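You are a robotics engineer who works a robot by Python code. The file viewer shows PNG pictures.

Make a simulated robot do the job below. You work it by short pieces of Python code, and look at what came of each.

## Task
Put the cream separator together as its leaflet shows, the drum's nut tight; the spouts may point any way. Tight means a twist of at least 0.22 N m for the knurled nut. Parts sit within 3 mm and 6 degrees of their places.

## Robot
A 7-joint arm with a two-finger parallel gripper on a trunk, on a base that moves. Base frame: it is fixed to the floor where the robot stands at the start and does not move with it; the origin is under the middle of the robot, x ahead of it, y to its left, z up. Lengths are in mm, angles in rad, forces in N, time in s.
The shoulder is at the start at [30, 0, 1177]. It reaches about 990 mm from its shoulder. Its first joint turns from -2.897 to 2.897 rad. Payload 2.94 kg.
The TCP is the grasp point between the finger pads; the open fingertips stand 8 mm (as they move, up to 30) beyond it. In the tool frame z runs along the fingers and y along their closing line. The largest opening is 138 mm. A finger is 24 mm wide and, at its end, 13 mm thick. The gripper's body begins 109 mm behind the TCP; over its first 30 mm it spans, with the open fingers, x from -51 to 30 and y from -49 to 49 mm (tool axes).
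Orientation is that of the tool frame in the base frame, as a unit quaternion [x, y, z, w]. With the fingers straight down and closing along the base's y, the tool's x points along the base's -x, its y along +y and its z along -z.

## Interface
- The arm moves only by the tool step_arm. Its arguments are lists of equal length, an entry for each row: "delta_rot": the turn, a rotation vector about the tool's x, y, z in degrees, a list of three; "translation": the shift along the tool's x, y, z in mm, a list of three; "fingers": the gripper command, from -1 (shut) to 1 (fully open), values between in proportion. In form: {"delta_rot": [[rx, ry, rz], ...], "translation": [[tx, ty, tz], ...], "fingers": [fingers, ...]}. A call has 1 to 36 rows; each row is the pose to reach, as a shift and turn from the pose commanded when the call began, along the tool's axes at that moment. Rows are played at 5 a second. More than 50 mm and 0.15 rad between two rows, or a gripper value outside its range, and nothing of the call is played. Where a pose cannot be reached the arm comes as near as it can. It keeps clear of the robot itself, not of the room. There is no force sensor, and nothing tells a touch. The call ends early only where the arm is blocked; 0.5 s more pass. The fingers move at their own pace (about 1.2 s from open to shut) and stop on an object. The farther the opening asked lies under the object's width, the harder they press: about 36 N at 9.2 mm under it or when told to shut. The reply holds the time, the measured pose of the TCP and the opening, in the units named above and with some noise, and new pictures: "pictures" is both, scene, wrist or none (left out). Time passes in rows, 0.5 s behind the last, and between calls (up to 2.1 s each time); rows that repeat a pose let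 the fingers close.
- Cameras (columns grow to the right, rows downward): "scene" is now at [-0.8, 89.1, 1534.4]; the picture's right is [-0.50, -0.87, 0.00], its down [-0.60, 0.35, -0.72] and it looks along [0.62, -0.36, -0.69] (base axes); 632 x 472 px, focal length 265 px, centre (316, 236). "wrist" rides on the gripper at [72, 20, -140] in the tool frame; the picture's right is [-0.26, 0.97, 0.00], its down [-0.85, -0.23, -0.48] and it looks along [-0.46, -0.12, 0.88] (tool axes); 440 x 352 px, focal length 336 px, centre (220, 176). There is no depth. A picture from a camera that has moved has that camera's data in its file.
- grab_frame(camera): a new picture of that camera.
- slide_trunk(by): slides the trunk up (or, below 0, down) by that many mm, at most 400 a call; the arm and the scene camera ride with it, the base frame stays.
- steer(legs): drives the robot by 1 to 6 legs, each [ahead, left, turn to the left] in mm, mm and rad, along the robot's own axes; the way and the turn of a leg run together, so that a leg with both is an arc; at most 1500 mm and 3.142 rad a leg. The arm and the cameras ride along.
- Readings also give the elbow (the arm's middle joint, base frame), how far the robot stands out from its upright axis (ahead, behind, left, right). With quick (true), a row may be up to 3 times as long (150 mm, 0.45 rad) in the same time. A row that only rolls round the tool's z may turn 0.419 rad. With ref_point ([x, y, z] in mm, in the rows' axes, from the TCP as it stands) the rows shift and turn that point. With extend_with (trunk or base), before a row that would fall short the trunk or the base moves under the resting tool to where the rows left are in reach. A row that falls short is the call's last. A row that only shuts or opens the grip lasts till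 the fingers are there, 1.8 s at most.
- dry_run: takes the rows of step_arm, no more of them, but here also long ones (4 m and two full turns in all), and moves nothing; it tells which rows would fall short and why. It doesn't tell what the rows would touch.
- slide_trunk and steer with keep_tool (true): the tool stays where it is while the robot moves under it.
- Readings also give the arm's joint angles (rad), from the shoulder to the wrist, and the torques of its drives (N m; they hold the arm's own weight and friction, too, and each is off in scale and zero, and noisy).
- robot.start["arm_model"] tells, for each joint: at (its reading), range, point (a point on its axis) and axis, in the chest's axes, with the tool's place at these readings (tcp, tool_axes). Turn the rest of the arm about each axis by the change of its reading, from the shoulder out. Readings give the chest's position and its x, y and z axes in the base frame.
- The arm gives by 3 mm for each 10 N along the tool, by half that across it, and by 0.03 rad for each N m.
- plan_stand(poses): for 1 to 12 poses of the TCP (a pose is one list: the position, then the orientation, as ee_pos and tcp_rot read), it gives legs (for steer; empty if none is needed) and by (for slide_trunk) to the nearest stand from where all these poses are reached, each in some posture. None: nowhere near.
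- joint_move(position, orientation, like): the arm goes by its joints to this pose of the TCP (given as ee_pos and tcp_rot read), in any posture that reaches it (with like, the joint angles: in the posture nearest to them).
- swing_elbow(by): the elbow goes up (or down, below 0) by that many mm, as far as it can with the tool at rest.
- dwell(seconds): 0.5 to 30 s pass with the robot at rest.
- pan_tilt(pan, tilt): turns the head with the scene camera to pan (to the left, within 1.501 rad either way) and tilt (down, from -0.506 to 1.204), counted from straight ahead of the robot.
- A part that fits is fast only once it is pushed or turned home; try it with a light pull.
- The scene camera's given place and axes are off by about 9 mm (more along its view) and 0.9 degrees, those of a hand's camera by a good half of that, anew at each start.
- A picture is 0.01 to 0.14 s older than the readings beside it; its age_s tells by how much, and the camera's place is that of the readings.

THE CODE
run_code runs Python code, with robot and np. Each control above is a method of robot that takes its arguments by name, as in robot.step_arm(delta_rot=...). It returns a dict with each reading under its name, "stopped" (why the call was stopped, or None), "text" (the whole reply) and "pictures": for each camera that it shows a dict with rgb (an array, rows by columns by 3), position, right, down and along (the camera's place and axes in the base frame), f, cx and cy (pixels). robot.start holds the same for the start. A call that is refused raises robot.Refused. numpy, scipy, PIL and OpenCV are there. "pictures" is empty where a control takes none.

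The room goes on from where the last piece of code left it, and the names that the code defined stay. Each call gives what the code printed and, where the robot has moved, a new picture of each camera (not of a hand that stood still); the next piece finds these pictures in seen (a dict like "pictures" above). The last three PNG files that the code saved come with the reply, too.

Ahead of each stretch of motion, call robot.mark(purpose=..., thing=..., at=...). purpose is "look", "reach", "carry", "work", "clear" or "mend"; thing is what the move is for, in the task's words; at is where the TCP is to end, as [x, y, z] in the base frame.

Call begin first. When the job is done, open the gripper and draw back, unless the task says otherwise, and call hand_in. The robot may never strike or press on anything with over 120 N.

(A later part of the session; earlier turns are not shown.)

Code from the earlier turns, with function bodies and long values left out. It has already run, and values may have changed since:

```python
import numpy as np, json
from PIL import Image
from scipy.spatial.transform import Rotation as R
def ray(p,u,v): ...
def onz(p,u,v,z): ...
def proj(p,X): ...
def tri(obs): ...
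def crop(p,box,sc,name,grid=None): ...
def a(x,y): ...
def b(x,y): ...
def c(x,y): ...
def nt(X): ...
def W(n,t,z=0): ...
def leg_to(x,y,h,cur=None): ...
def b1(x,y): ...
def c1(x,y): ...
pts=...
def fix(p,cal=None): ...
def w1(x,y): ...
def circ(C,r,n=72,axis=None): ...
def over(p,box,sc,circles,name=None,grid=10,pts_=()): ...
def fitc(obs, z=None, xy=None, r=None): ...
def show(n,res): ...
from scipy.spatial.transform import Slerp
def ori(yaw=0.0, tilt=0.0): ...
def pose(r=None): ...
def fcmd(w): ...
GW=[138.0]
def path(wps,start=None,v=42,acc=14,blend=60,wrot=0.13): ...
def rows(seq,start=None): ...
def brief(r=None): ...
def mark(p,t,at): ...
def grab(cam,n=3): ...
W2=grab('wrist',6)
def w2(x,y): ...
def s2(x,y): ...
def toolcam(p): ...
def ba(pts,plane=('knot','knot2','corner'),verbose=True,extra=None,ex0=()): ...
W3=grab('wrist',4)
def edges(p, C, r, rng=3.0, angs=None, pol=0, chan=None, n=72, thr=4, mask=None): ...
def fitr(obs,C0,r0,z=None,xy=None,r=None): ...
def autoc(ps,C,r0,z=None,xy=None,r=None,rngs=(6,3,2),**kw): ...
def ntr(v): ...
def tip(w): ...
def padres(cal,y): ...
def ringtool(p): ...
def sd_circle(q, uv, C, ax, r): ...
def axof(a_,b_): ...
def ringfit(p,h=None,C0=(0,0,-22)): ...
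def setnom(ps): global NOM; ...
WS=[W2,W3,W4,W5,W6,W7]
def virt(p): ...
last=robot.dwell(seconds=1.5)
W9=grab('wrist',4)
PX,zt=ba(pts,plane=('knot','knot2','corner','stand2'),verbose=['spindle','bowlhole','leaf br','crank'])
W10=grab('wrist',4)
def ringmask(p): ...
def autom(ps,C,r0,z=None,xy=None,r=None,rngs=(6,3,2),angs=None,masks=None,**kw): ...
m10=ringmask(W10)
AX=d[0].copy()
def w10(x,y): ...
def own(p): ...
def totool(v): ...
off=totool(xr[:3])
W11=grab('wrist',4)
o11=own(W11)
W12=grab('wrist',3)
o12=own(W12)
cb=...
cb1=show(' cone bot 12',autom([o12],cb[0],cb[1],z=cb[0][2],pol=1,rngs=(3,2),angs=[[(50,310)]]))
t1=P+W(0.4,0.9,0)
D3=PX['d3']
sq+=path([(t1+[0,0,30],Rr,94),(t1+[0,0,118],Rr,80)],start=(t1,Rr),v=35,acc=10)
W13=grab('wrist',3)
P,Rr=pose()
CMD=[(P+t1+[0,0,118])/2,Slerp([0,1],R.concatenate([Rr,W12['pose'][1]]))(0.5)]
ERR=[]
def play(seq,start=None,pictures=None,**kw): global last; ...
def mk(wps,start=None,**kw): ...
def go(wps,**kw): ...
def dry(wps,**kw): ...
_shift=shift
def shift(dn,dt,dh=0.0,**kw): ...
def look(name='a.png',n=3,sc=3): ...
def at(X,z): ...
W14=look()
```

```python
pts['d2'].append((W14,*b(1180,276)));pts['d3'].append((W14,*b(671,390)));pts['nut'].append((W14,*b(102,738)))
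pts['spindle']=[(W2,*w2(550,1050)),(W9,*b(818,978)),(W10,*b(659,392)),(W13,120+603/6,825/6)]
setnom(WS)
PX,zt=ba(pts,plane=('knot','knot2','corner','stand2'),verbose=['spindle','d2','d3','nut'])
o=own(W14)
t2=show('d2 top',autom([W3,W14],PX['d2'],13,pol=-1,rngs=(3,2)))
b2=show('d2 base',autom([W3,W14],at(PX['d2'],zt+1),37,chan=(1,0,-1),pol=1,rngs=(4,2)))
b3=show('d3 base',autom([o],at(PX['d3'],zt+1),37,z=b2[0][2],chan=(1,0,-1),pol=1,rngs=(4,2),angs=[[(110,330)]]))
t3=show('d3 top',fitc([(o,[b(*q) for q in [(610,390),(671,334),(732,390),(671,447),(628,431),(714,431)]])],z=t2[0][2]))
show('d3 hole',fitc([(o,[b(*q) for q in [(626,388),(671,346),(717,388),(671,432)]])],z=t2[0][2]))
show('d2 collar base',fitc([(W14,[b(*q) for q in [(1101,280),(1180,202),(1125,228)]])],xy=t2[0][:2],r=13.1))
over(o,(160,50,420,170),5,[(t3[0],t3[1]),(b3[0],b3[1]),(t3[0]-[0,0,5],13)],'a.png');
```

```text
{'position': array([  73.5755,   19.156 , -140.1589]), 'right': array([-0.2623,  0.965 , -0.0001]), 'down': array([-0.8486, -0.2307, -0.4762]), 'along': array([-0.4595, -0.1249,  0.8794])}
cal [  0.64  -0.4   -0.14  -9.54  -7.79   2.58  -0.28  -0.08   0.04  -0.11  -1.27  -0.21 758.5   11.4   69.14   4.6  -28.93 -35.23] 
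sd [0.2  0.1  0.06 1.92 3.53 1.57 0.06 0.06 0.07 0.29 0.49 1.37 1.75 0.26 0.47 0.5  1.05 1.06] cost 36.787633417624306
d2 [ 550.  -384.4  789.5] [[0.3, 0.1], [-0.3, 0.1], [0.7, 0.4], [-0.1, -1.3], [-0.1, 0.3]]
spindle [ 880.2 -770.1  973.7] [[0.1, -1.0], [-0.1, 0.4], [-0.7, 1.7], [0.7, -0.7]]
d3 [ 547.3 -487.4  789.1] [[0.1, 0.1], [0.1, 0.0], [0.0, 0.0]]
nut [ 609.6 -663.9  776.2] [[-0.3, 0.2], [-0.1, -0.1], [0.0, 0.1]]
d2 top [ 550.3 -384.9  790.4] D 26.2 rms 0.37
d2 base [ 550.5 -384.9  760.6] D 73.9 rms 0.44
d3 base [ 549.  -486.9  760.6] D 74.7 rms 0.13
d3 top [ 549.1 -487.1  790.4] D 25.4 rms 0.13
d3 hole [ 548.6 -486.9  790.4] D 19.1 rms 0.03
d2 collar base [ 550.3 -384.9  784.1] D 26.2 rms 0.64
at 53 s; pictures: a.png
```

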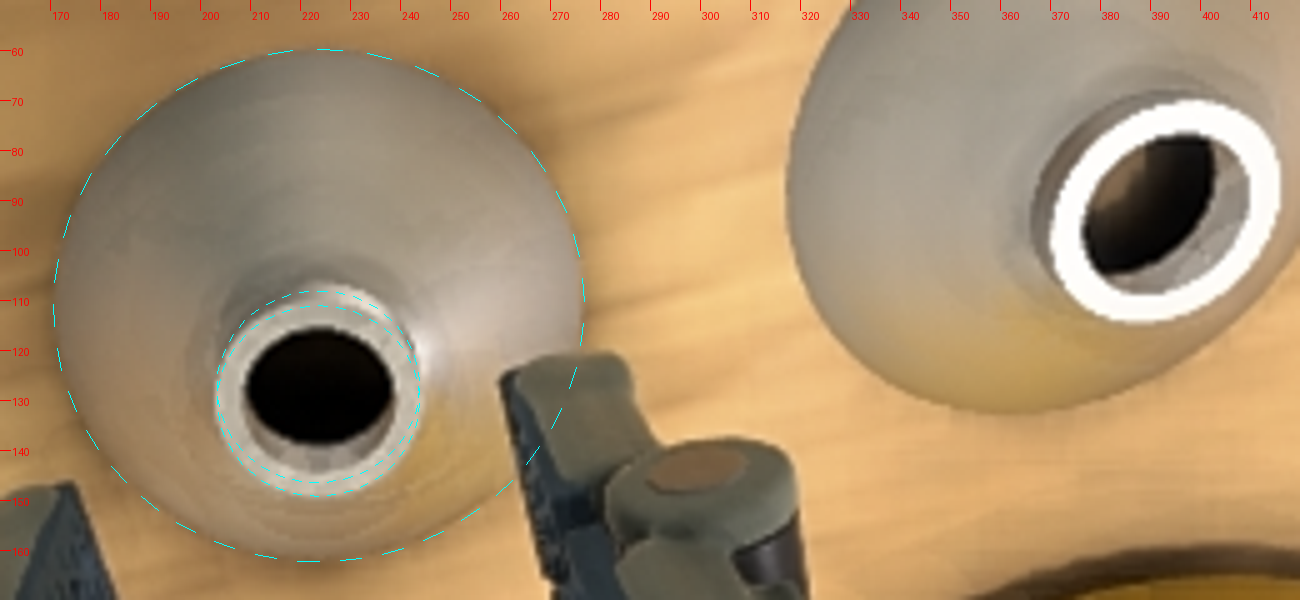

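```python
def corr(X): return np.asarray(X,float)-(pose()[0]-CMD[0])*0.7
G=corr(at((t3[0]+b3[0])/2,814.7))
mark('reach','first disc',G)
sq=mk([(G,ori(0),35)],v=16,acc=6)+[(G,ori(0),g) for g in (28,20,20)]
play(sq)
W15=look()
```

```text
t 55.5 tcp [ 548.3 -486.7  813.3] yaw 0.17 lean n 0.32 t 0.17 grip 26.2 stopped None
   q [-0.466, 0.749, 0.033, 2.166, -0.101, 0.223, 0.588] tau [0.18, -12.5, -0.99, -2.85, 0.27, 0.07, -0.07] chest [ 180.8 -669.5 1177.3] hd -0.356
   meas-cmd [-0.2  0.2 -1.8]
at 56 s; pictures: scene, wrist, a.png
```

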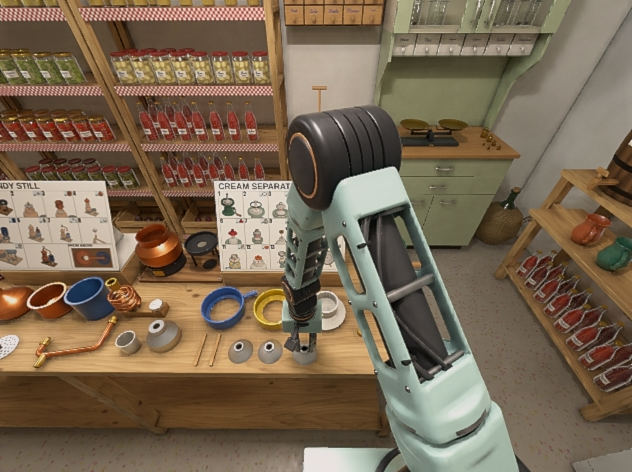

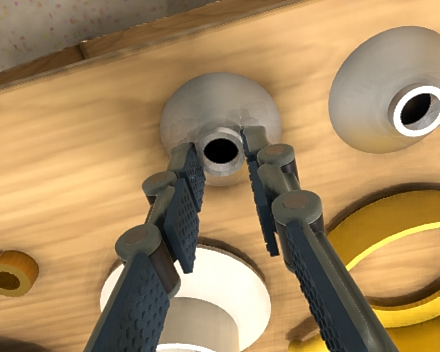

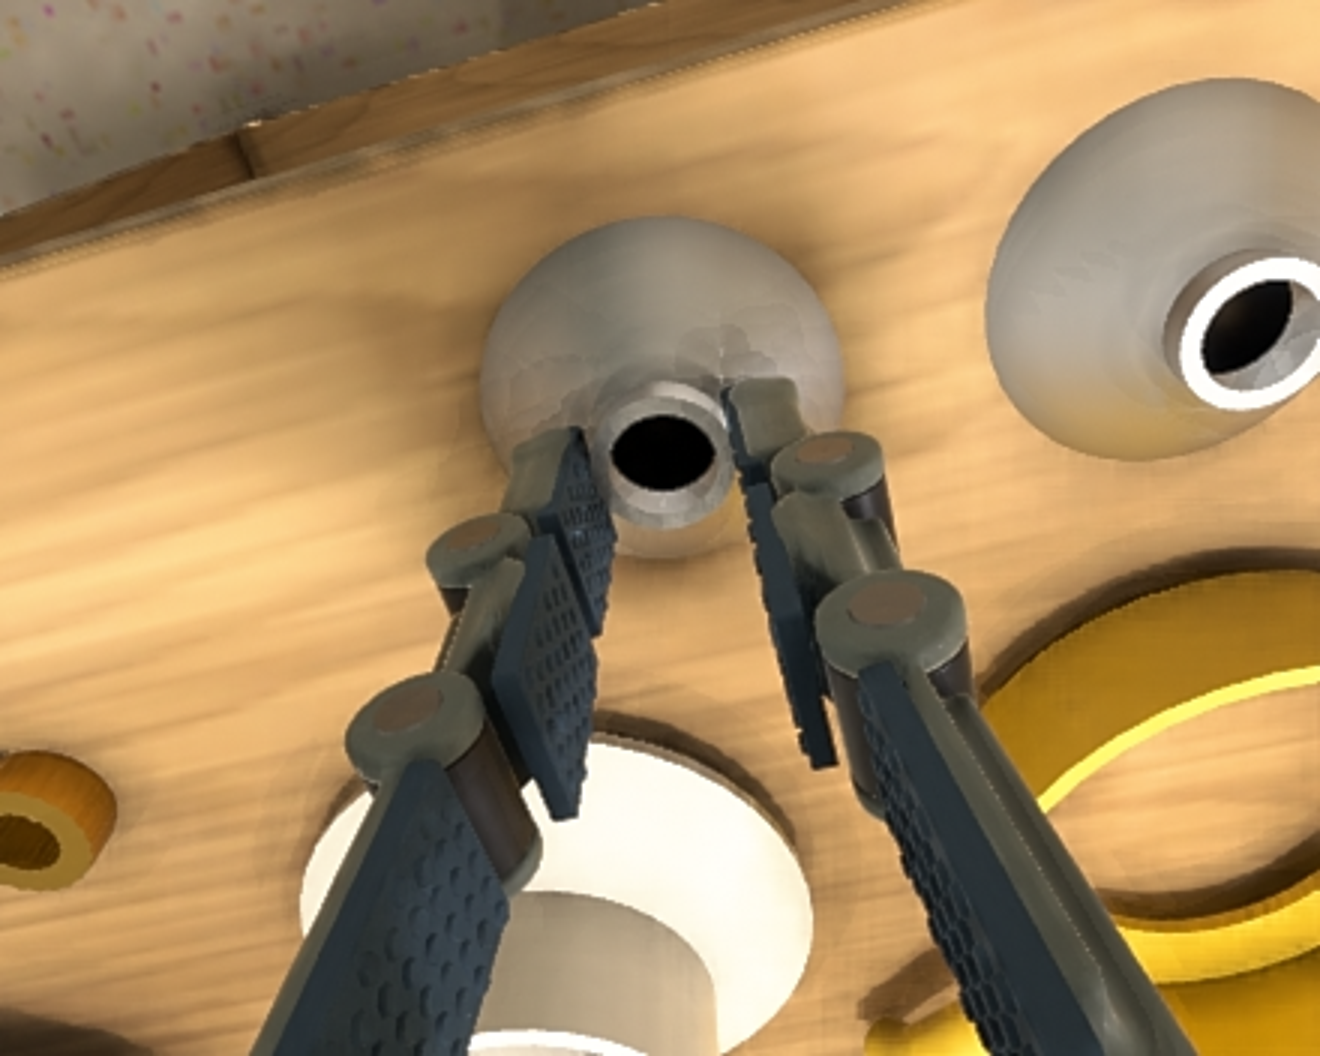

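```python
AX=W(878.6,-769.9,888.5)
mark('carry','first disc',at(AX,1050))
G=CMD[0].copy()
sq=mk([(G+[0,0,6],ori(0),20)],v=4,acc=2)
sq+=path([(G+[0,0,130],ori(0),20),(W(740,-680,1062),ori(0)),(at(AX,1062)+W(-30,10),ori(0)),(at(AX,1050),ori(0))],start=sq[-1][:2],blend=90,v=42,acc=9)
play(sq)
W16=look()
```

```text
t 60.1 tcp [ 878.8 -772.2 1049.3] yaw 0.19 lean n 0.21 t 0.15 grip 26.2 stopped None
   q [0.155, 1.005, 0.009, 0.717, -0.003, 1.415, -0.152] tau [0.55, -20.23, -0.81, -7.76, 0.24, 0.05, 0.03] chest [ 180.9 -669.6 1177.3] hd -0.356
   meas-cmd [ 0.2 -2.3 -0.7]
at 60 s; pictures: scene, wrist, a.png
```

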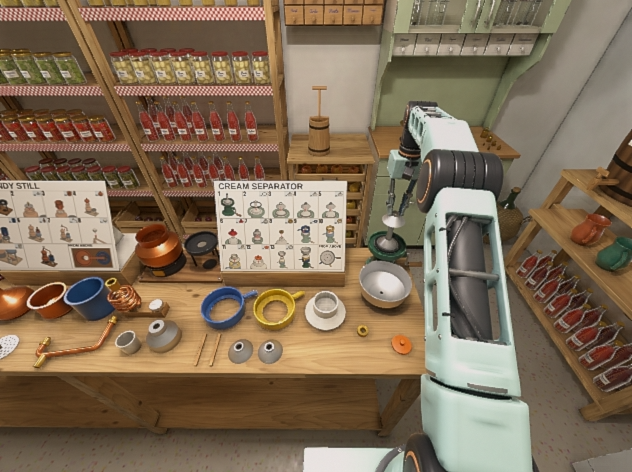

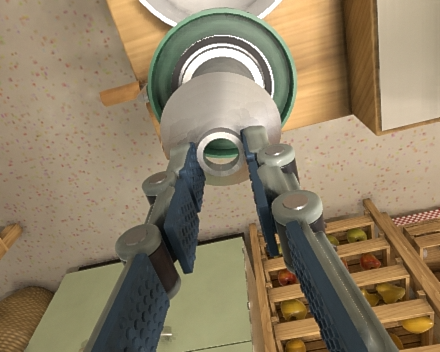

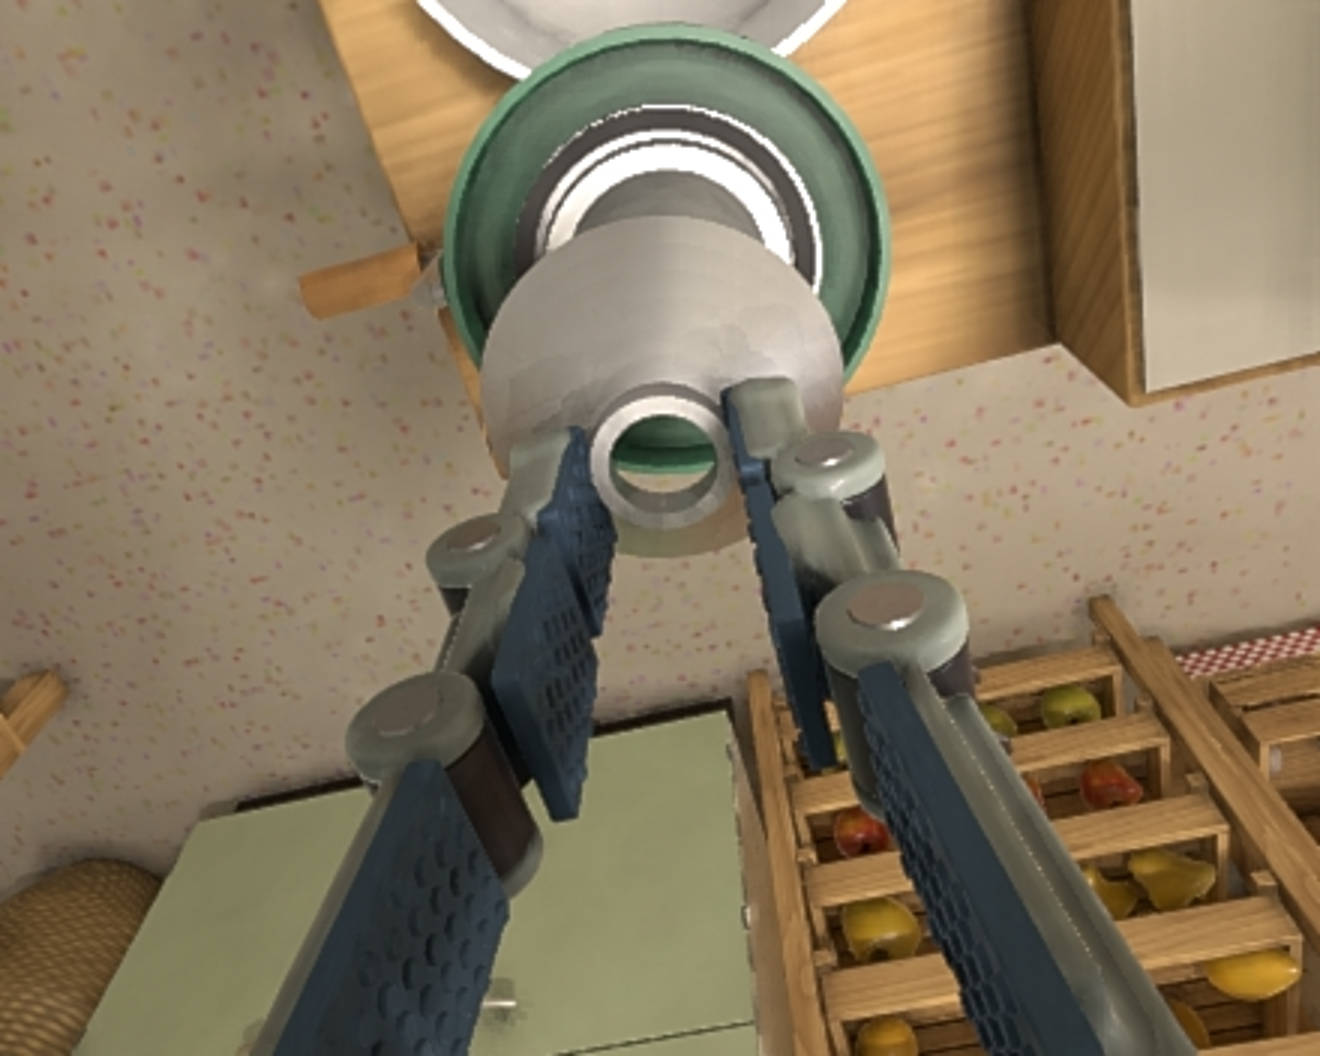

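```python
def circ3(p,C0,r,angs,ax=None,**kw):
    return autom([p],C0,r,angs=[angs],**kw)
def discfit(p,ztop=-23.5,H=30.0):
    v=virt(p)
    t_=show(' collar hole',circ3(v,[0,0,ztop],9.55,[(0,360)],z=ztop,rngs=(3,2)))
    t2_=show(' collar out',circ3(v,[0,0,ztop],12.9,[(-50,50),(130,230)],z=ztop,rngs=(2,1.5)))
    b_=show(' base',circ3(v,[0,0,ztop-H],37.1,[(110,250),(-12,20)],r=37.1,rngs=(4,2)))
    over(v,(150,60,295,195),8,[(t_[0],t_[1]),(t2_[0],t2_[1]),(b_[0],b_[1])],'b.png')
    return t_,t2_,b_
def drum(p,angs=((100,260),),quiet=False):
    o=own(p)
    r_=circ3(o,at(AX,893.5),62.45,list(angs),z=893.5,pol=1,rngs=(4,2,2))
    if not quiet: show(' green inner',r_)
    return r_
df=discfit(W16);dr=drum(W16)
for p in (W10,W11,W12,W13): drum(p,((110,240),)); show('    cone top',circ3(own(p),at(AX,917.3),12.45,[(80,280)],z=917.3,pol=-1,rngs=(4,2,2)))
show('cone bot',circ3(own(W16),at(AX,893.8),29.9,[(140,240)],z=893.8,r=29.9,pol=1,rngs=(4,2,2)))
print(nt(W16['pose'][0]))
```

```text
collar hole [ -0.7  -0.4 -23.5] D 19.5 rms 0.11
 collar out [ -0.8  -0.3 -23.5] D 26.2 rms 0.1
Traceback (most recent call last):
  File "code40", line 16, in <module>
    df=discfit(W16);dr=drum(W16)
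  File "code40", line 8, in discfit
    b_=show(' base',circ3(v,[0,0,ztop-H],37.1,[(110,250),(-12,20)],r=37.1,rngs=(4,2)))
                    ~~~~~^^^^^^^^^^^^^^^^^^^^^^^^^^^^^^^^^^^^^^^^^^^^^^^^^^^^^^^^^^^^
TypeError: circ3() got multiple values for argument 'r'
at 60 s; pictures: none, as the robot has not moved
```

```python
def circ3(p,C0,r0,angs,**kw):
    return autom([p],C0,r0,angs=[angs],**kw)
df=discfit(W16);dr=drum(W16)
for p in (W10,W11,W12,W13): drum(p,((110,240),)); show('    cone top',circ3(own(p),at(AX,917.3),12.45,[(80,280)],z=917.3,pol=-1,rngs=(4,2,2)))
show('cone bot',circ3(own(W16),at(AX,893.8),29.9,[(140,240)],z=893.8,r=29.9,pol=1,rngs=(4,2,2)))
print(nt(W16['pose'][0]))
```

```text
collar hole [ -0.7  -0.4 -23.5] D 19.5 rms 0.11
 collar out [ -0.8  -0.3 -23.5] D 26.2 rms 0.1
 base [ -1.2  -0.5 -53.1] D 74.2 rms 0.23
 green inner [ 879.1 -770.8  893.5] D 124.7 rms 0.08
 green inner [ 878.6 -768.7  893.5] D 124.9 rms 0.12
    cone top [ 878.4 -768.7  917.3] D 25.0 rms 0.09
 green inner [ 878.6 -769.8  893.5] D 125.3 rms 0.15
    cone top [ 878.2 -769.7  917.3] D 24.9 rms 0.05
 green inner [ 878.8 -769.4  893.5] D 124.9 rms 0.15
    cone top [ 878.2 -769.3  917.3] D 24.6 rms 0.06
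 green inner [ 877.8 -768.9  893.5] D 125.2 rms 0.12
    cone top [ 877.6 -768.8  917.3] D 25.0 rms 0.06
cone bot [ 879.7 -770.9  893.8] D 59.8 rms 0.06
[ 878.8 -772.2 1049.3]
at 60 s; pictures: b.png
```

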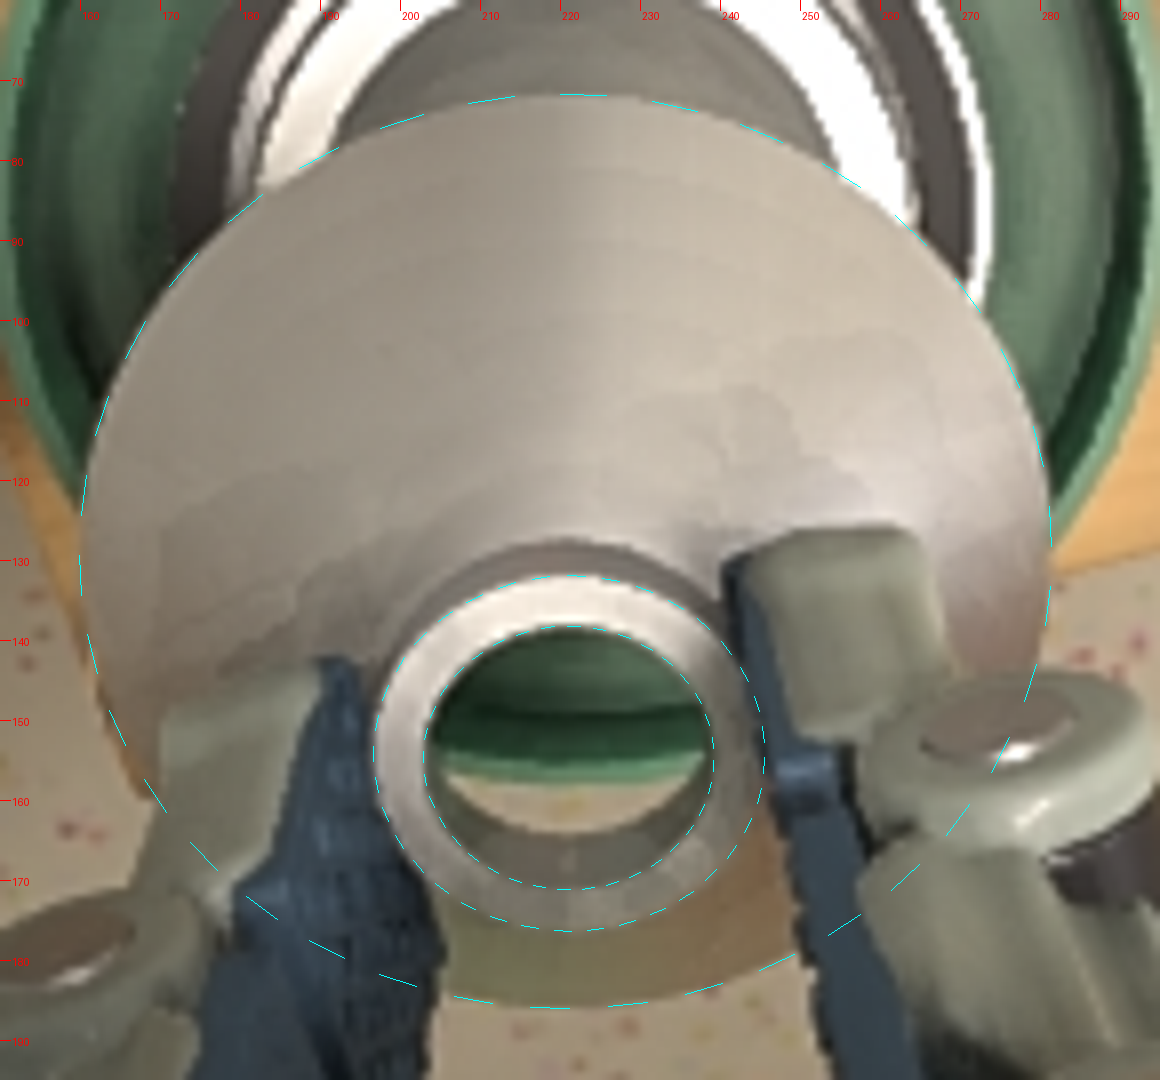

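```python
AX=W(878.4,-769.4,888.5)
def seq_down(xy,zs,g,rot=None): return [(at(xy,z),rot or ori(0),g) for z in zs]
tg=W(879.5,-768.5)
mark('carry','first disc',at(tg,949.5))
play(seq_down(tg,[1044,1034,1024,1016,1009,1001,990,978,966,957,952,950],20))
W17=look()
```

```text
t 62.9 tcp [ 879.9 -769.1  950.2] yaw 0.19 lean n 0.25 t -0.07 grip 26.2 stopped None
   q [0.147, 1.089, 0.005, 0.845, -0.007, 1.203, -0.145] tau [-2.02, -19.02, 0.37, -7.28, 1.22, 0.15, 0.04] chest [ 180.8 -669.8 1177.3] hd -0.356
   meas-cmd [ 0.4 -0.6  0.2]
at 63 s; pictures: scene, wrist, a.png
```

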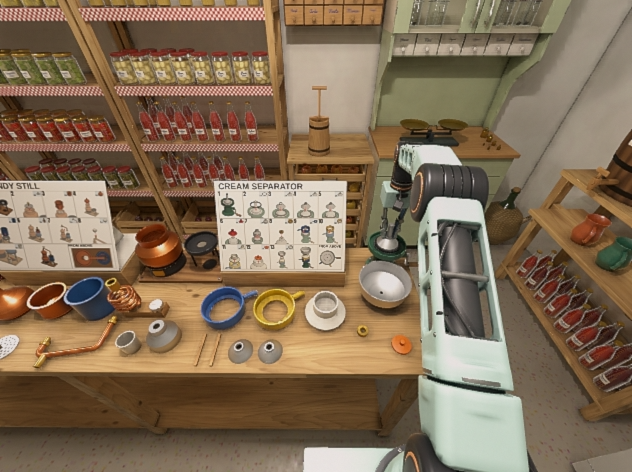

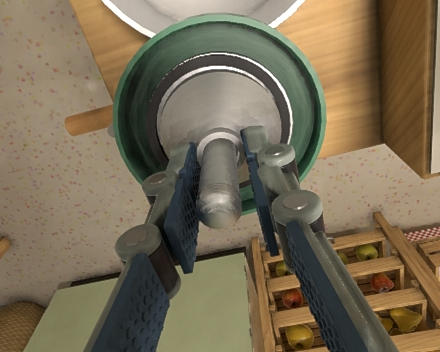

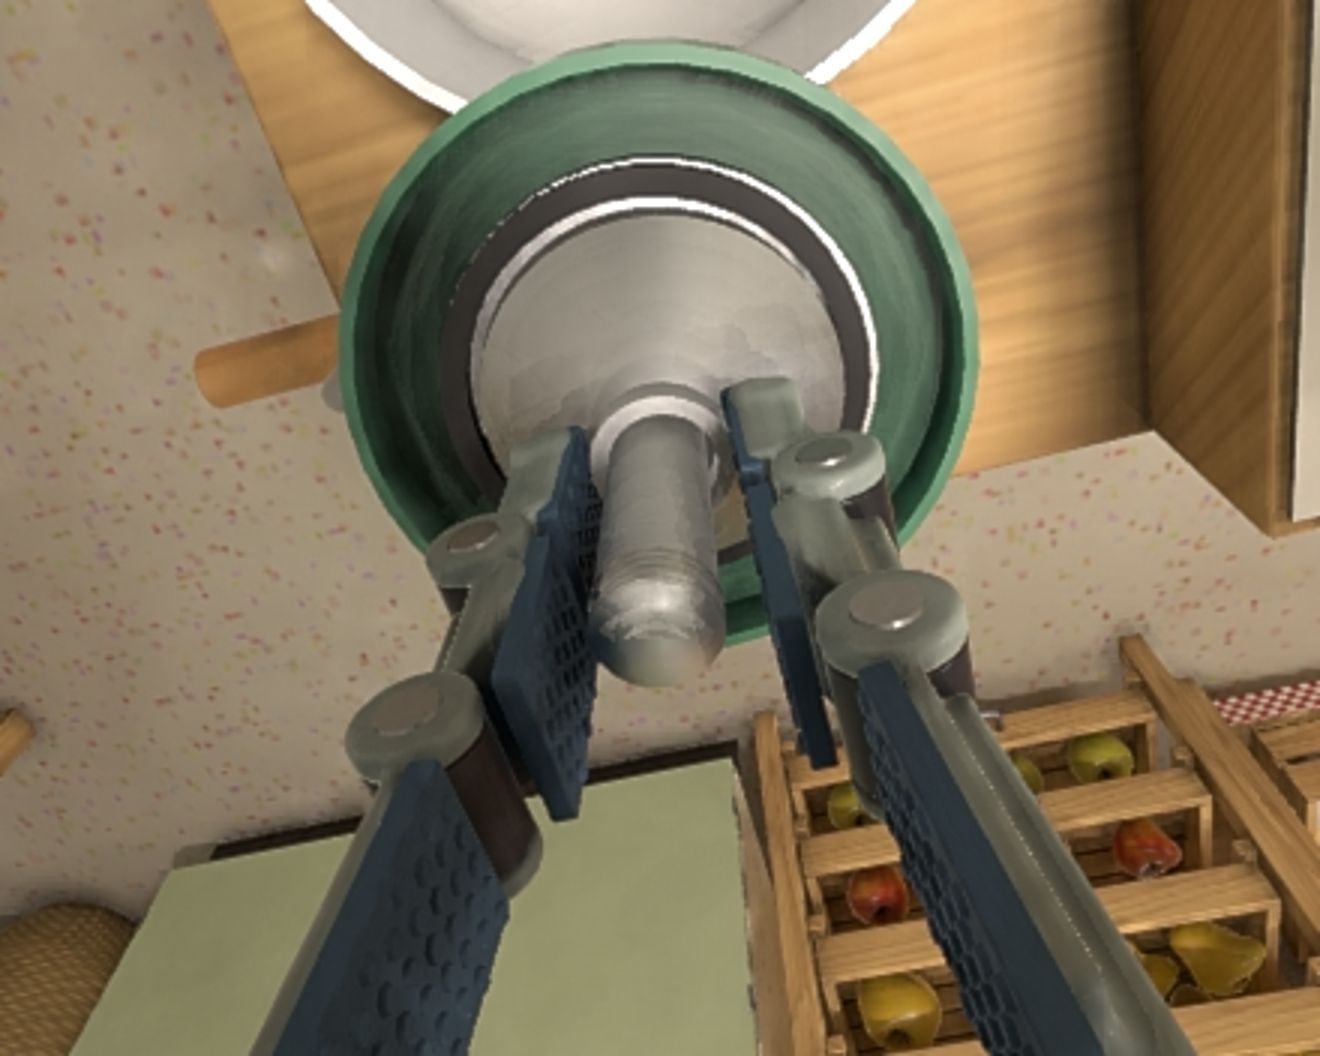

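```python
mark('clear','first disc',at(tg,960))
t1=W(879.3,-769.4,948.6)
play([(t1,ori(0),20),(t1,ori(0),34),(t1+[0,0,3],ori(0),46),(t1+[0,0,12],ori(0),46)])
W18=look()
def stack(p,z0):
    o=own(p);g_=drum(p,((110,250),));xy=g_[0][:2]
    t_=show(' collar top',circ3(o,at(xy,z0),13.1,[(110,260)],xy=xy,r=13.1,rngs=(3,2)))
    b_=show(' rim',circ3(o,at(xy,z0-29.6),37.1,[(120,250)],xy=xy,r=37.1,rngs=(3,2)))
    over(o,(130,30,310,220),6,[(t_[0],t_[1]),(b_[0],b_[1])],'b.png');return t_,b_
stack(W18,925);
```

```text
t 64.3 tcp [ 880.2 -770.4  960.7] yaw 0.30 lean n 0.25 t -0.07 grip 45.8 stopped None
   q [0.15, 1.077, 0.005, 0.836, -0.007, 1.223, -0.148] tau [-0.13, -19.51, -0.76, -7.84, 0.26, 0.24, -0.05] chest [ 180.9 -669.6 1177.3] hd -0.356
   meas-cmd [ 0.9 -1.   0.1]
 green inner [ 879.1 -770.3  893.5] D 125.3 rms 0.14
 collar top [ 879.1 -770.3  925.9] D 26.2 rms 0.95
 rim [ 879.1 -770.3  889.3] D 74.2 rms 0.22
at 64 s; pictures: scene, wrist, a.png, b.png
```

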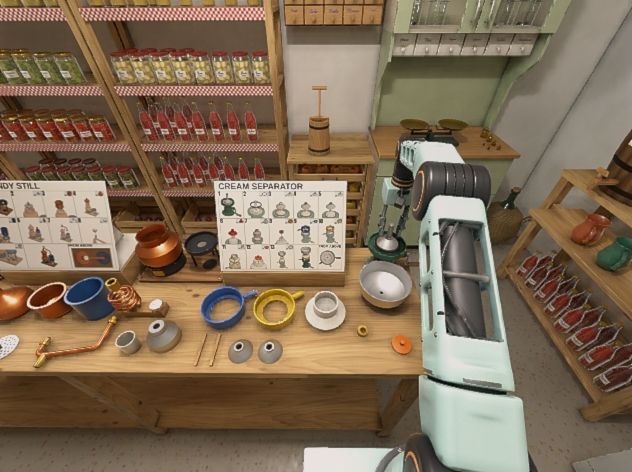

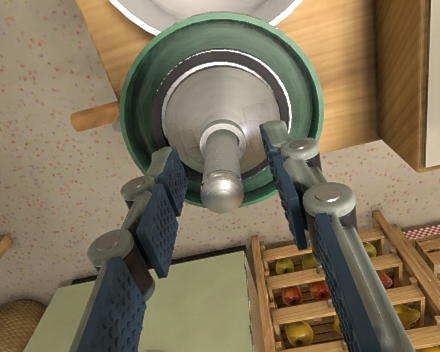

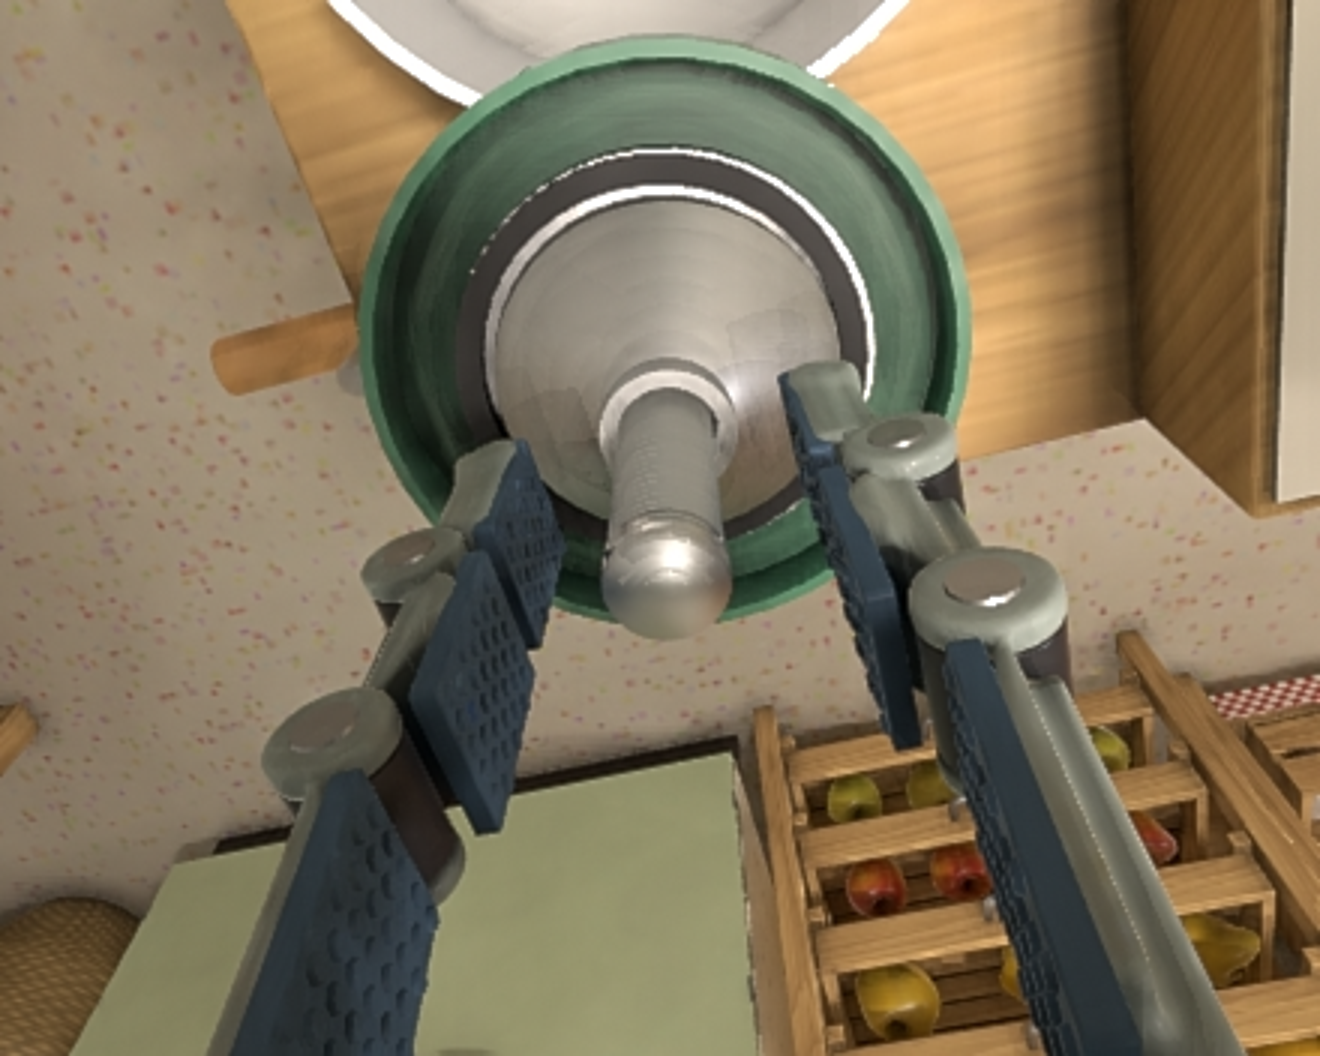

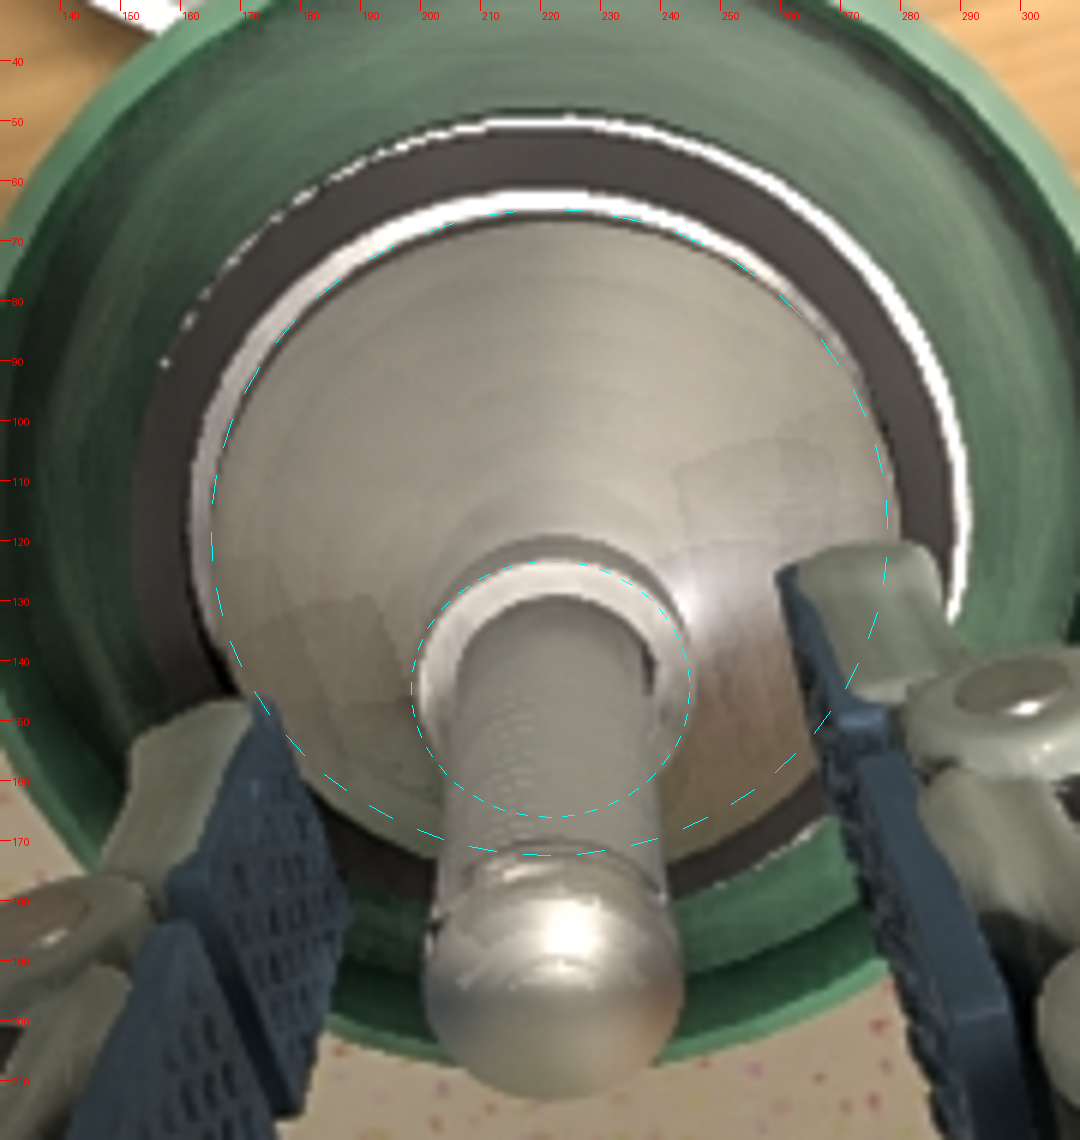

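```python
def fetch_disc(X,name,zg=815.0,via=W(760,-670,1030)):
    P=CMD[0].copy();G=at(X,zg)
    mark('reach',name,G)
    sq=mk([(at(P,1035),ori(0),46),(via,ori(0)),(at(X,915)+W(10,-10),ori(0)),(at(X,840),ori(0),44)],blend=45,v=45,acc=12)
    # keep moving into the last stretch
    sq=sq[:-1]+[(at(X,z),ori(0),g) for z,g in ((838,44),(827,40),(819,37),(zg,35),(zg,28),(zg,20),(zg,20))]
    play(sq);return look()
W19=fetch_disc(W(550.3,-385.2),'second disc')
```

```text
t 69.9 tcp [ 550.5 -385.4  813.9] yaw 0.19 lean n 0.15 t -0.21 grip 26.0 stopped None
   q [-0.681, 0.815, 0.024, 1.958, -0.061, 0.37, 0.752] tau [0.12, -14.48, -0.77, -3.23, 0.29, 0.09, -0.03] chest [ 180.8 -669.5 1177.3] hd -0.356
   meas-cmd [ 0.2 -0.2 -1.1]
at 70 s; pictures: scene, wrist, a.png
```

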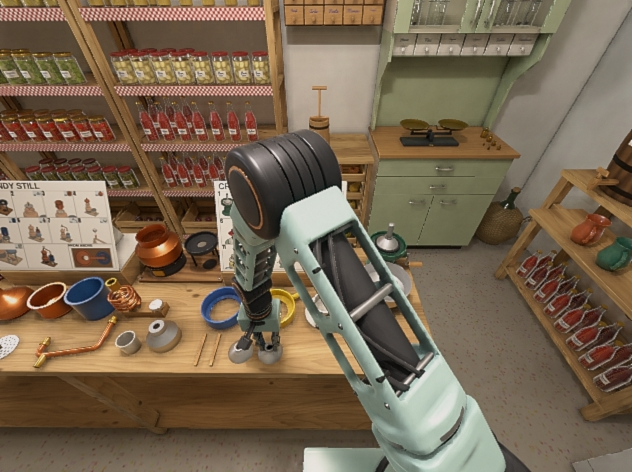

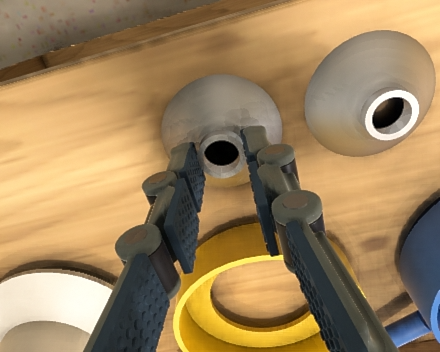

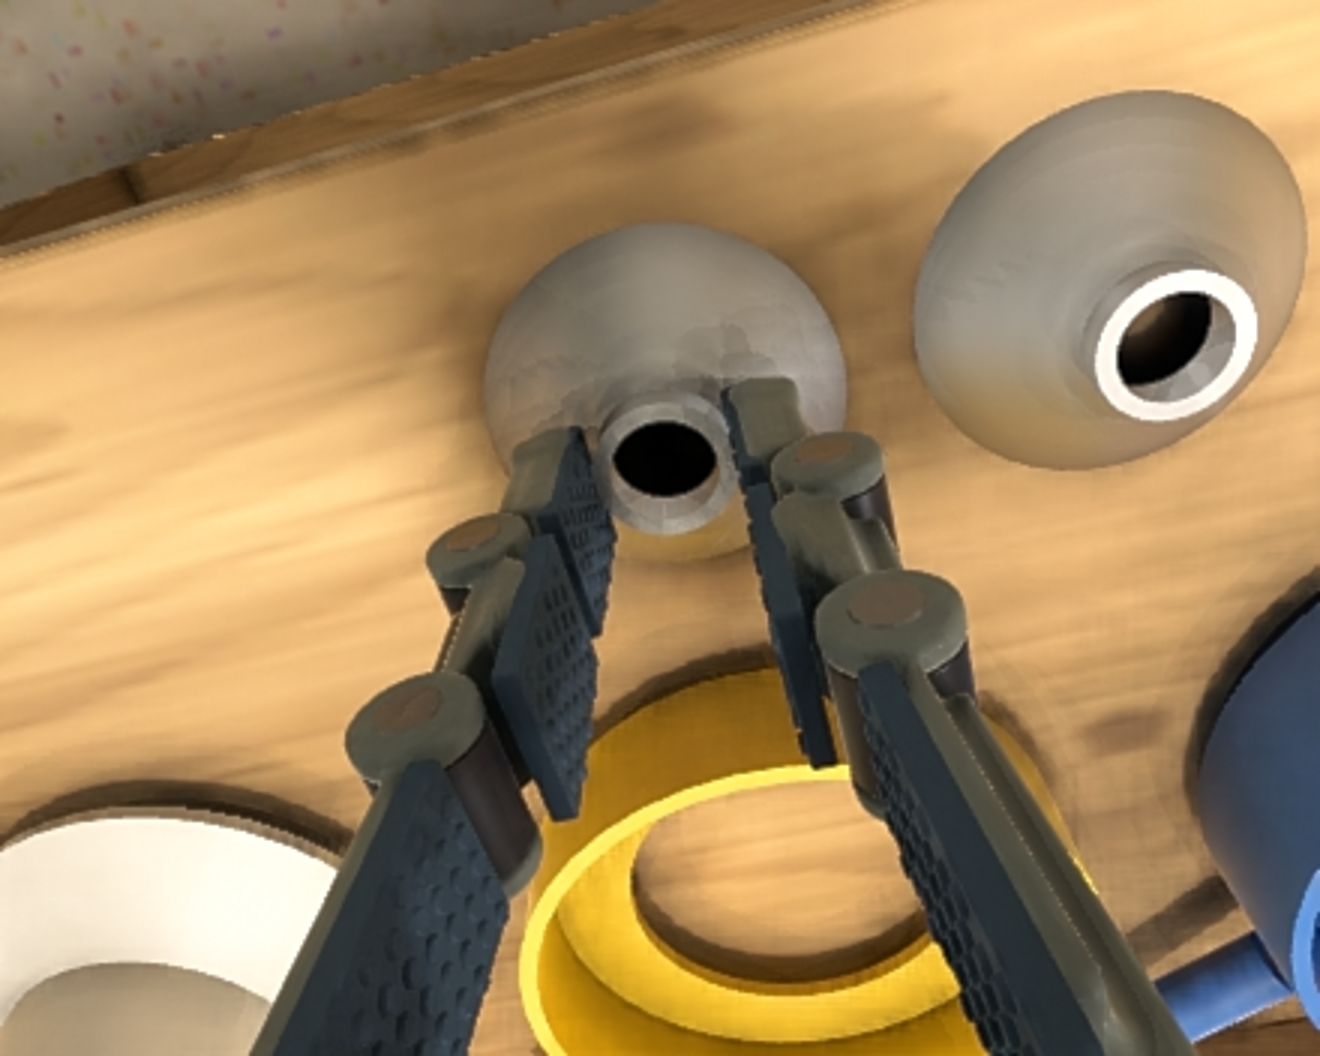

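```python
df=discfit(W19)
show('d1 next',circ3(own(W19),W(550.5,-297,790),13.1,[(0,360)],z=790,pol=-1,rngs=(5,2,2)))
def carry_over(name,off,zh,g,lift=130,via=W(735,-660,0),zc=None):
    zc=zc or zh+12;T=at(AX-off,zh);mark('carry',name,T)
    G=CMD[0].copy()
    sq=mk([(G+[0,0,6],CMD[1],g)],v=4,acc=2)
    sq+=path([(G+[0,0,lift],ori(0),g),(at(via,zc),ori(0)),(at(T,zc)+W(-30,10),ori(0)),(T,ori(0))],start=sq[-1][:2],blend=90,v=44,acc=9)
    play(sq);return look()
W20=carry_over('second disc',df[0][0]+W(0,0.3),1050,20)
df=discfit(W20);dr=drum(W20)
print('disc - drum',nt(at(pose()[0]+df[0][0]-dr[0],0)))
```

```text
collar hole [  0.7  -0.5 -23.5] D 19.5 rms 0.2
 collar out [  0.5  -0.3 -23.5] D 26.2 rms 0.17
 base [  0.5  -0.3 -54.2] D 74.2 rms 0.19
d1 next [ 551.3 -296.9  790. ] D 26.4 rms 0.1
t 74.7 tcp [ 879.3 -768.8 1048.8] yaw 0.06 lean n 0.00 t 0.00 grip 26.0 stopped None
   q [0.143, 1.009, -0.012, 0.712, 0.01, 1.419, -0.154] tau [0.0, -19.89, -0.57, -7.8, 0.37, 0.12, 0.01] chest [ 180.9 -669.7 1177.6] hd -0.356
   meas-cmd [ 1.5  0.4 -1.2]
 collar hole [  0.6  -0.4 -23.5] D 19.4 rms 0.11
 collar out [  0.5  -0.3 -23.5] D 26.2 rms 0.11
 base [  0.2  -0.2 -53.3] D 74.2 rms 0.17
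 green inner [ 878.8 -769.6  893.5] D 124.8 rms 0.09
disc - drum [1.  0.4 0. ]
at 75 s; pictures: scene, wrist, a.png, b.png
```

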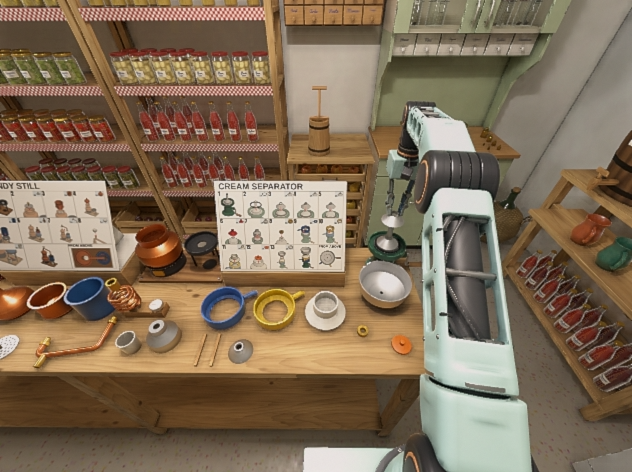

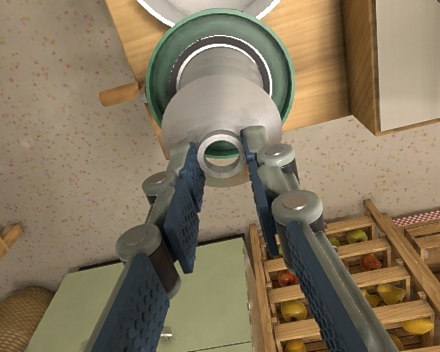

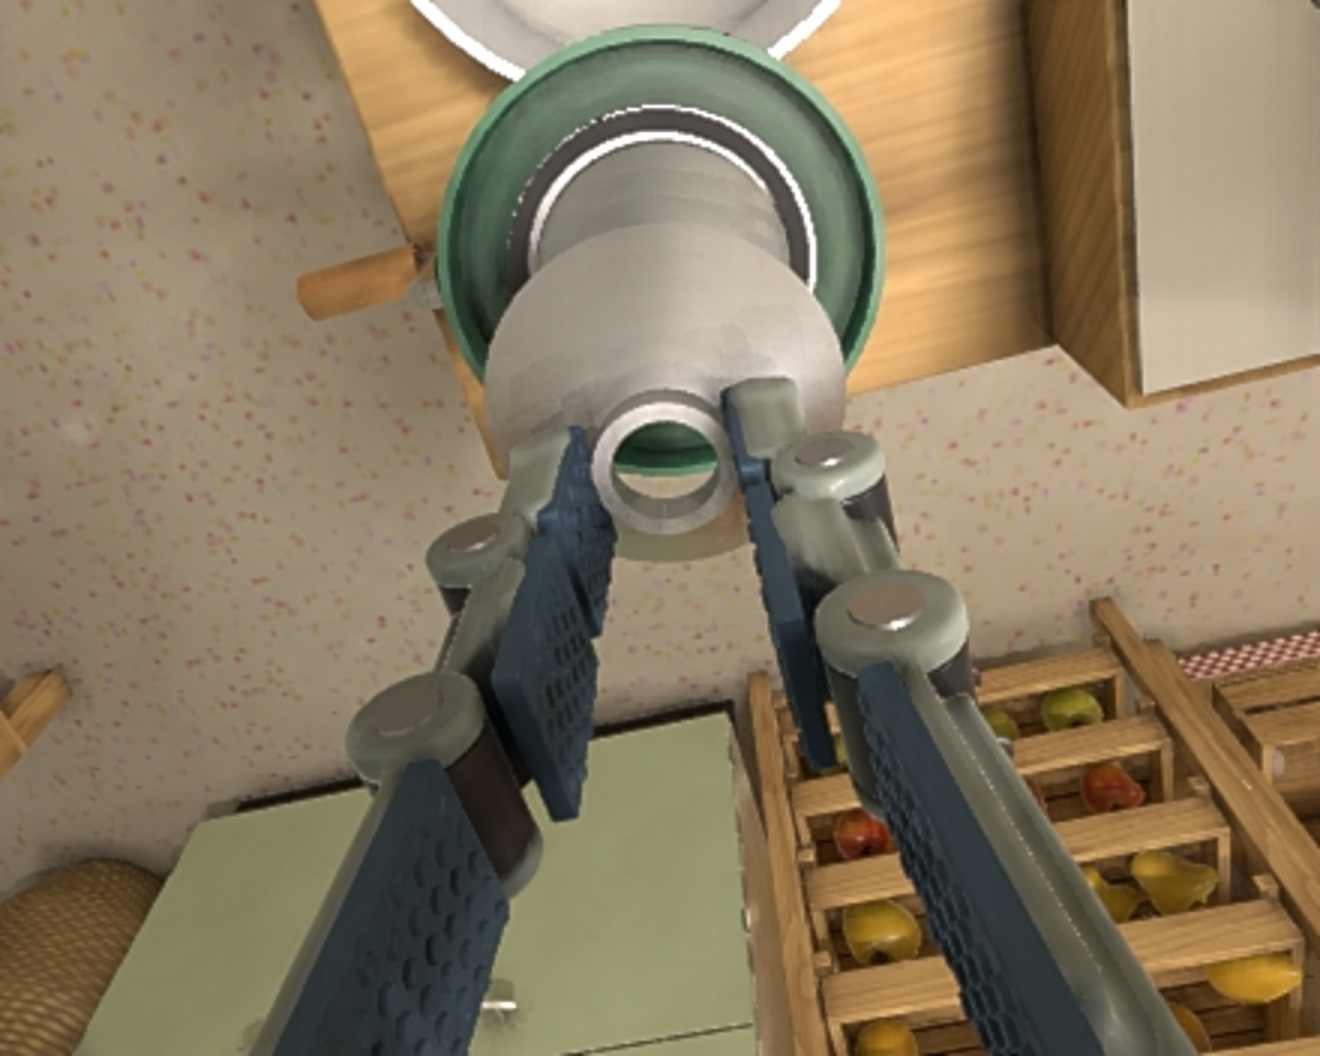

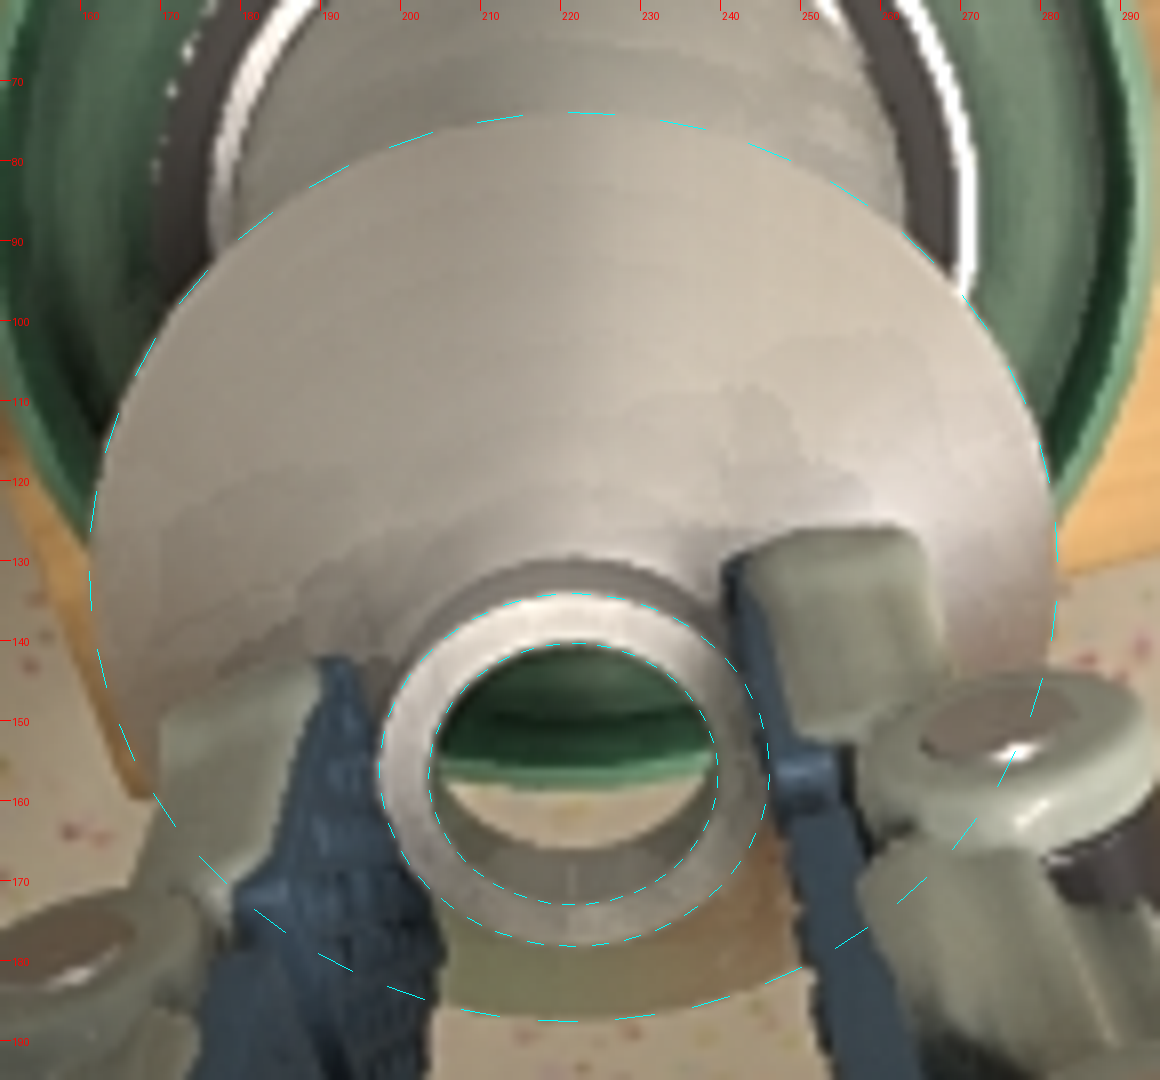

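```python
def seat_disc(name,corr_,zf,g=20,gopen=46,z0=None):
    tg=CMD[0]+corr_;z0=CMD[0][2]
    mark('carry',name,at(tg,zf))
    zs=[z0-6,z0-16,z0-26,z0-34,z0-41,z0-49]
    n=max(2,int(np.ceil((zs[-1]-zf-8)/12)));zs+=list(np.linspace(zs[-1],zf+8,n+1)[1:])+[zf+3,zf+0.5,zf]
    play(seq_down(tg,zs,g))
    tau=last['joint torques'];e=pose()[0][2]-zf
    if e>2.5 or last['stopped']: print('held up by',e);return look()
    mark('clear',name,at(tg,zf+12))
    play([(at(tg,zf),ori(0),g+14),(at(tg,zf+3),ori(0),gopen),(at(tg,zf+12),ori(0),gopen)])
    return look()
W21=seat_disc('second disc',W(-0.7,-0.4),957.2)
stack(W21,933);
```

```text
t 77.2 tcp [ 877.7 -769.   959.6] yaw 0.19 lean n 0.13 t -0.09 grip 26.0 stopped None
   q [0.143, 1.075, -0.012, 0.85, 0.01, 1.215, -0.155] tau [-0.39, -18.77, -0.74, -7.24, 0.27, 0.01, 0.08] chest [ 180.6 -669.5 1177.7] hd -0.356
   meas-cmd [0.7 0.6 2.4]
t 78.6 tcp [ 878.4 -770.7  969.5] yaw 0.19 lean n 0.02 t -0.11 grip 46.3 stopped None
   q [0.145, 1.061, -0.012, 0.843, 0.01, 1.234, -0.155] tau [0.08, -19.19, -0.38, -7.84, 0.3, 0.11, -0.13] chest [ 180.7 -669.5 1177.6] hd -0.356
   meas-cmd [ 1.4 -1.2  0.3]
 green inner [ 879.3 -770.3  893.5] D 125.2 rms 0.14
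 collar top [ 879.3 -770.3  934.4] D 26.2 rms 0.14
 rim [ 879.3 -770.3  902.7] D 74.2 rms 0.99
at 79 s; pictures: scene, wrist, a.png, b.png
```

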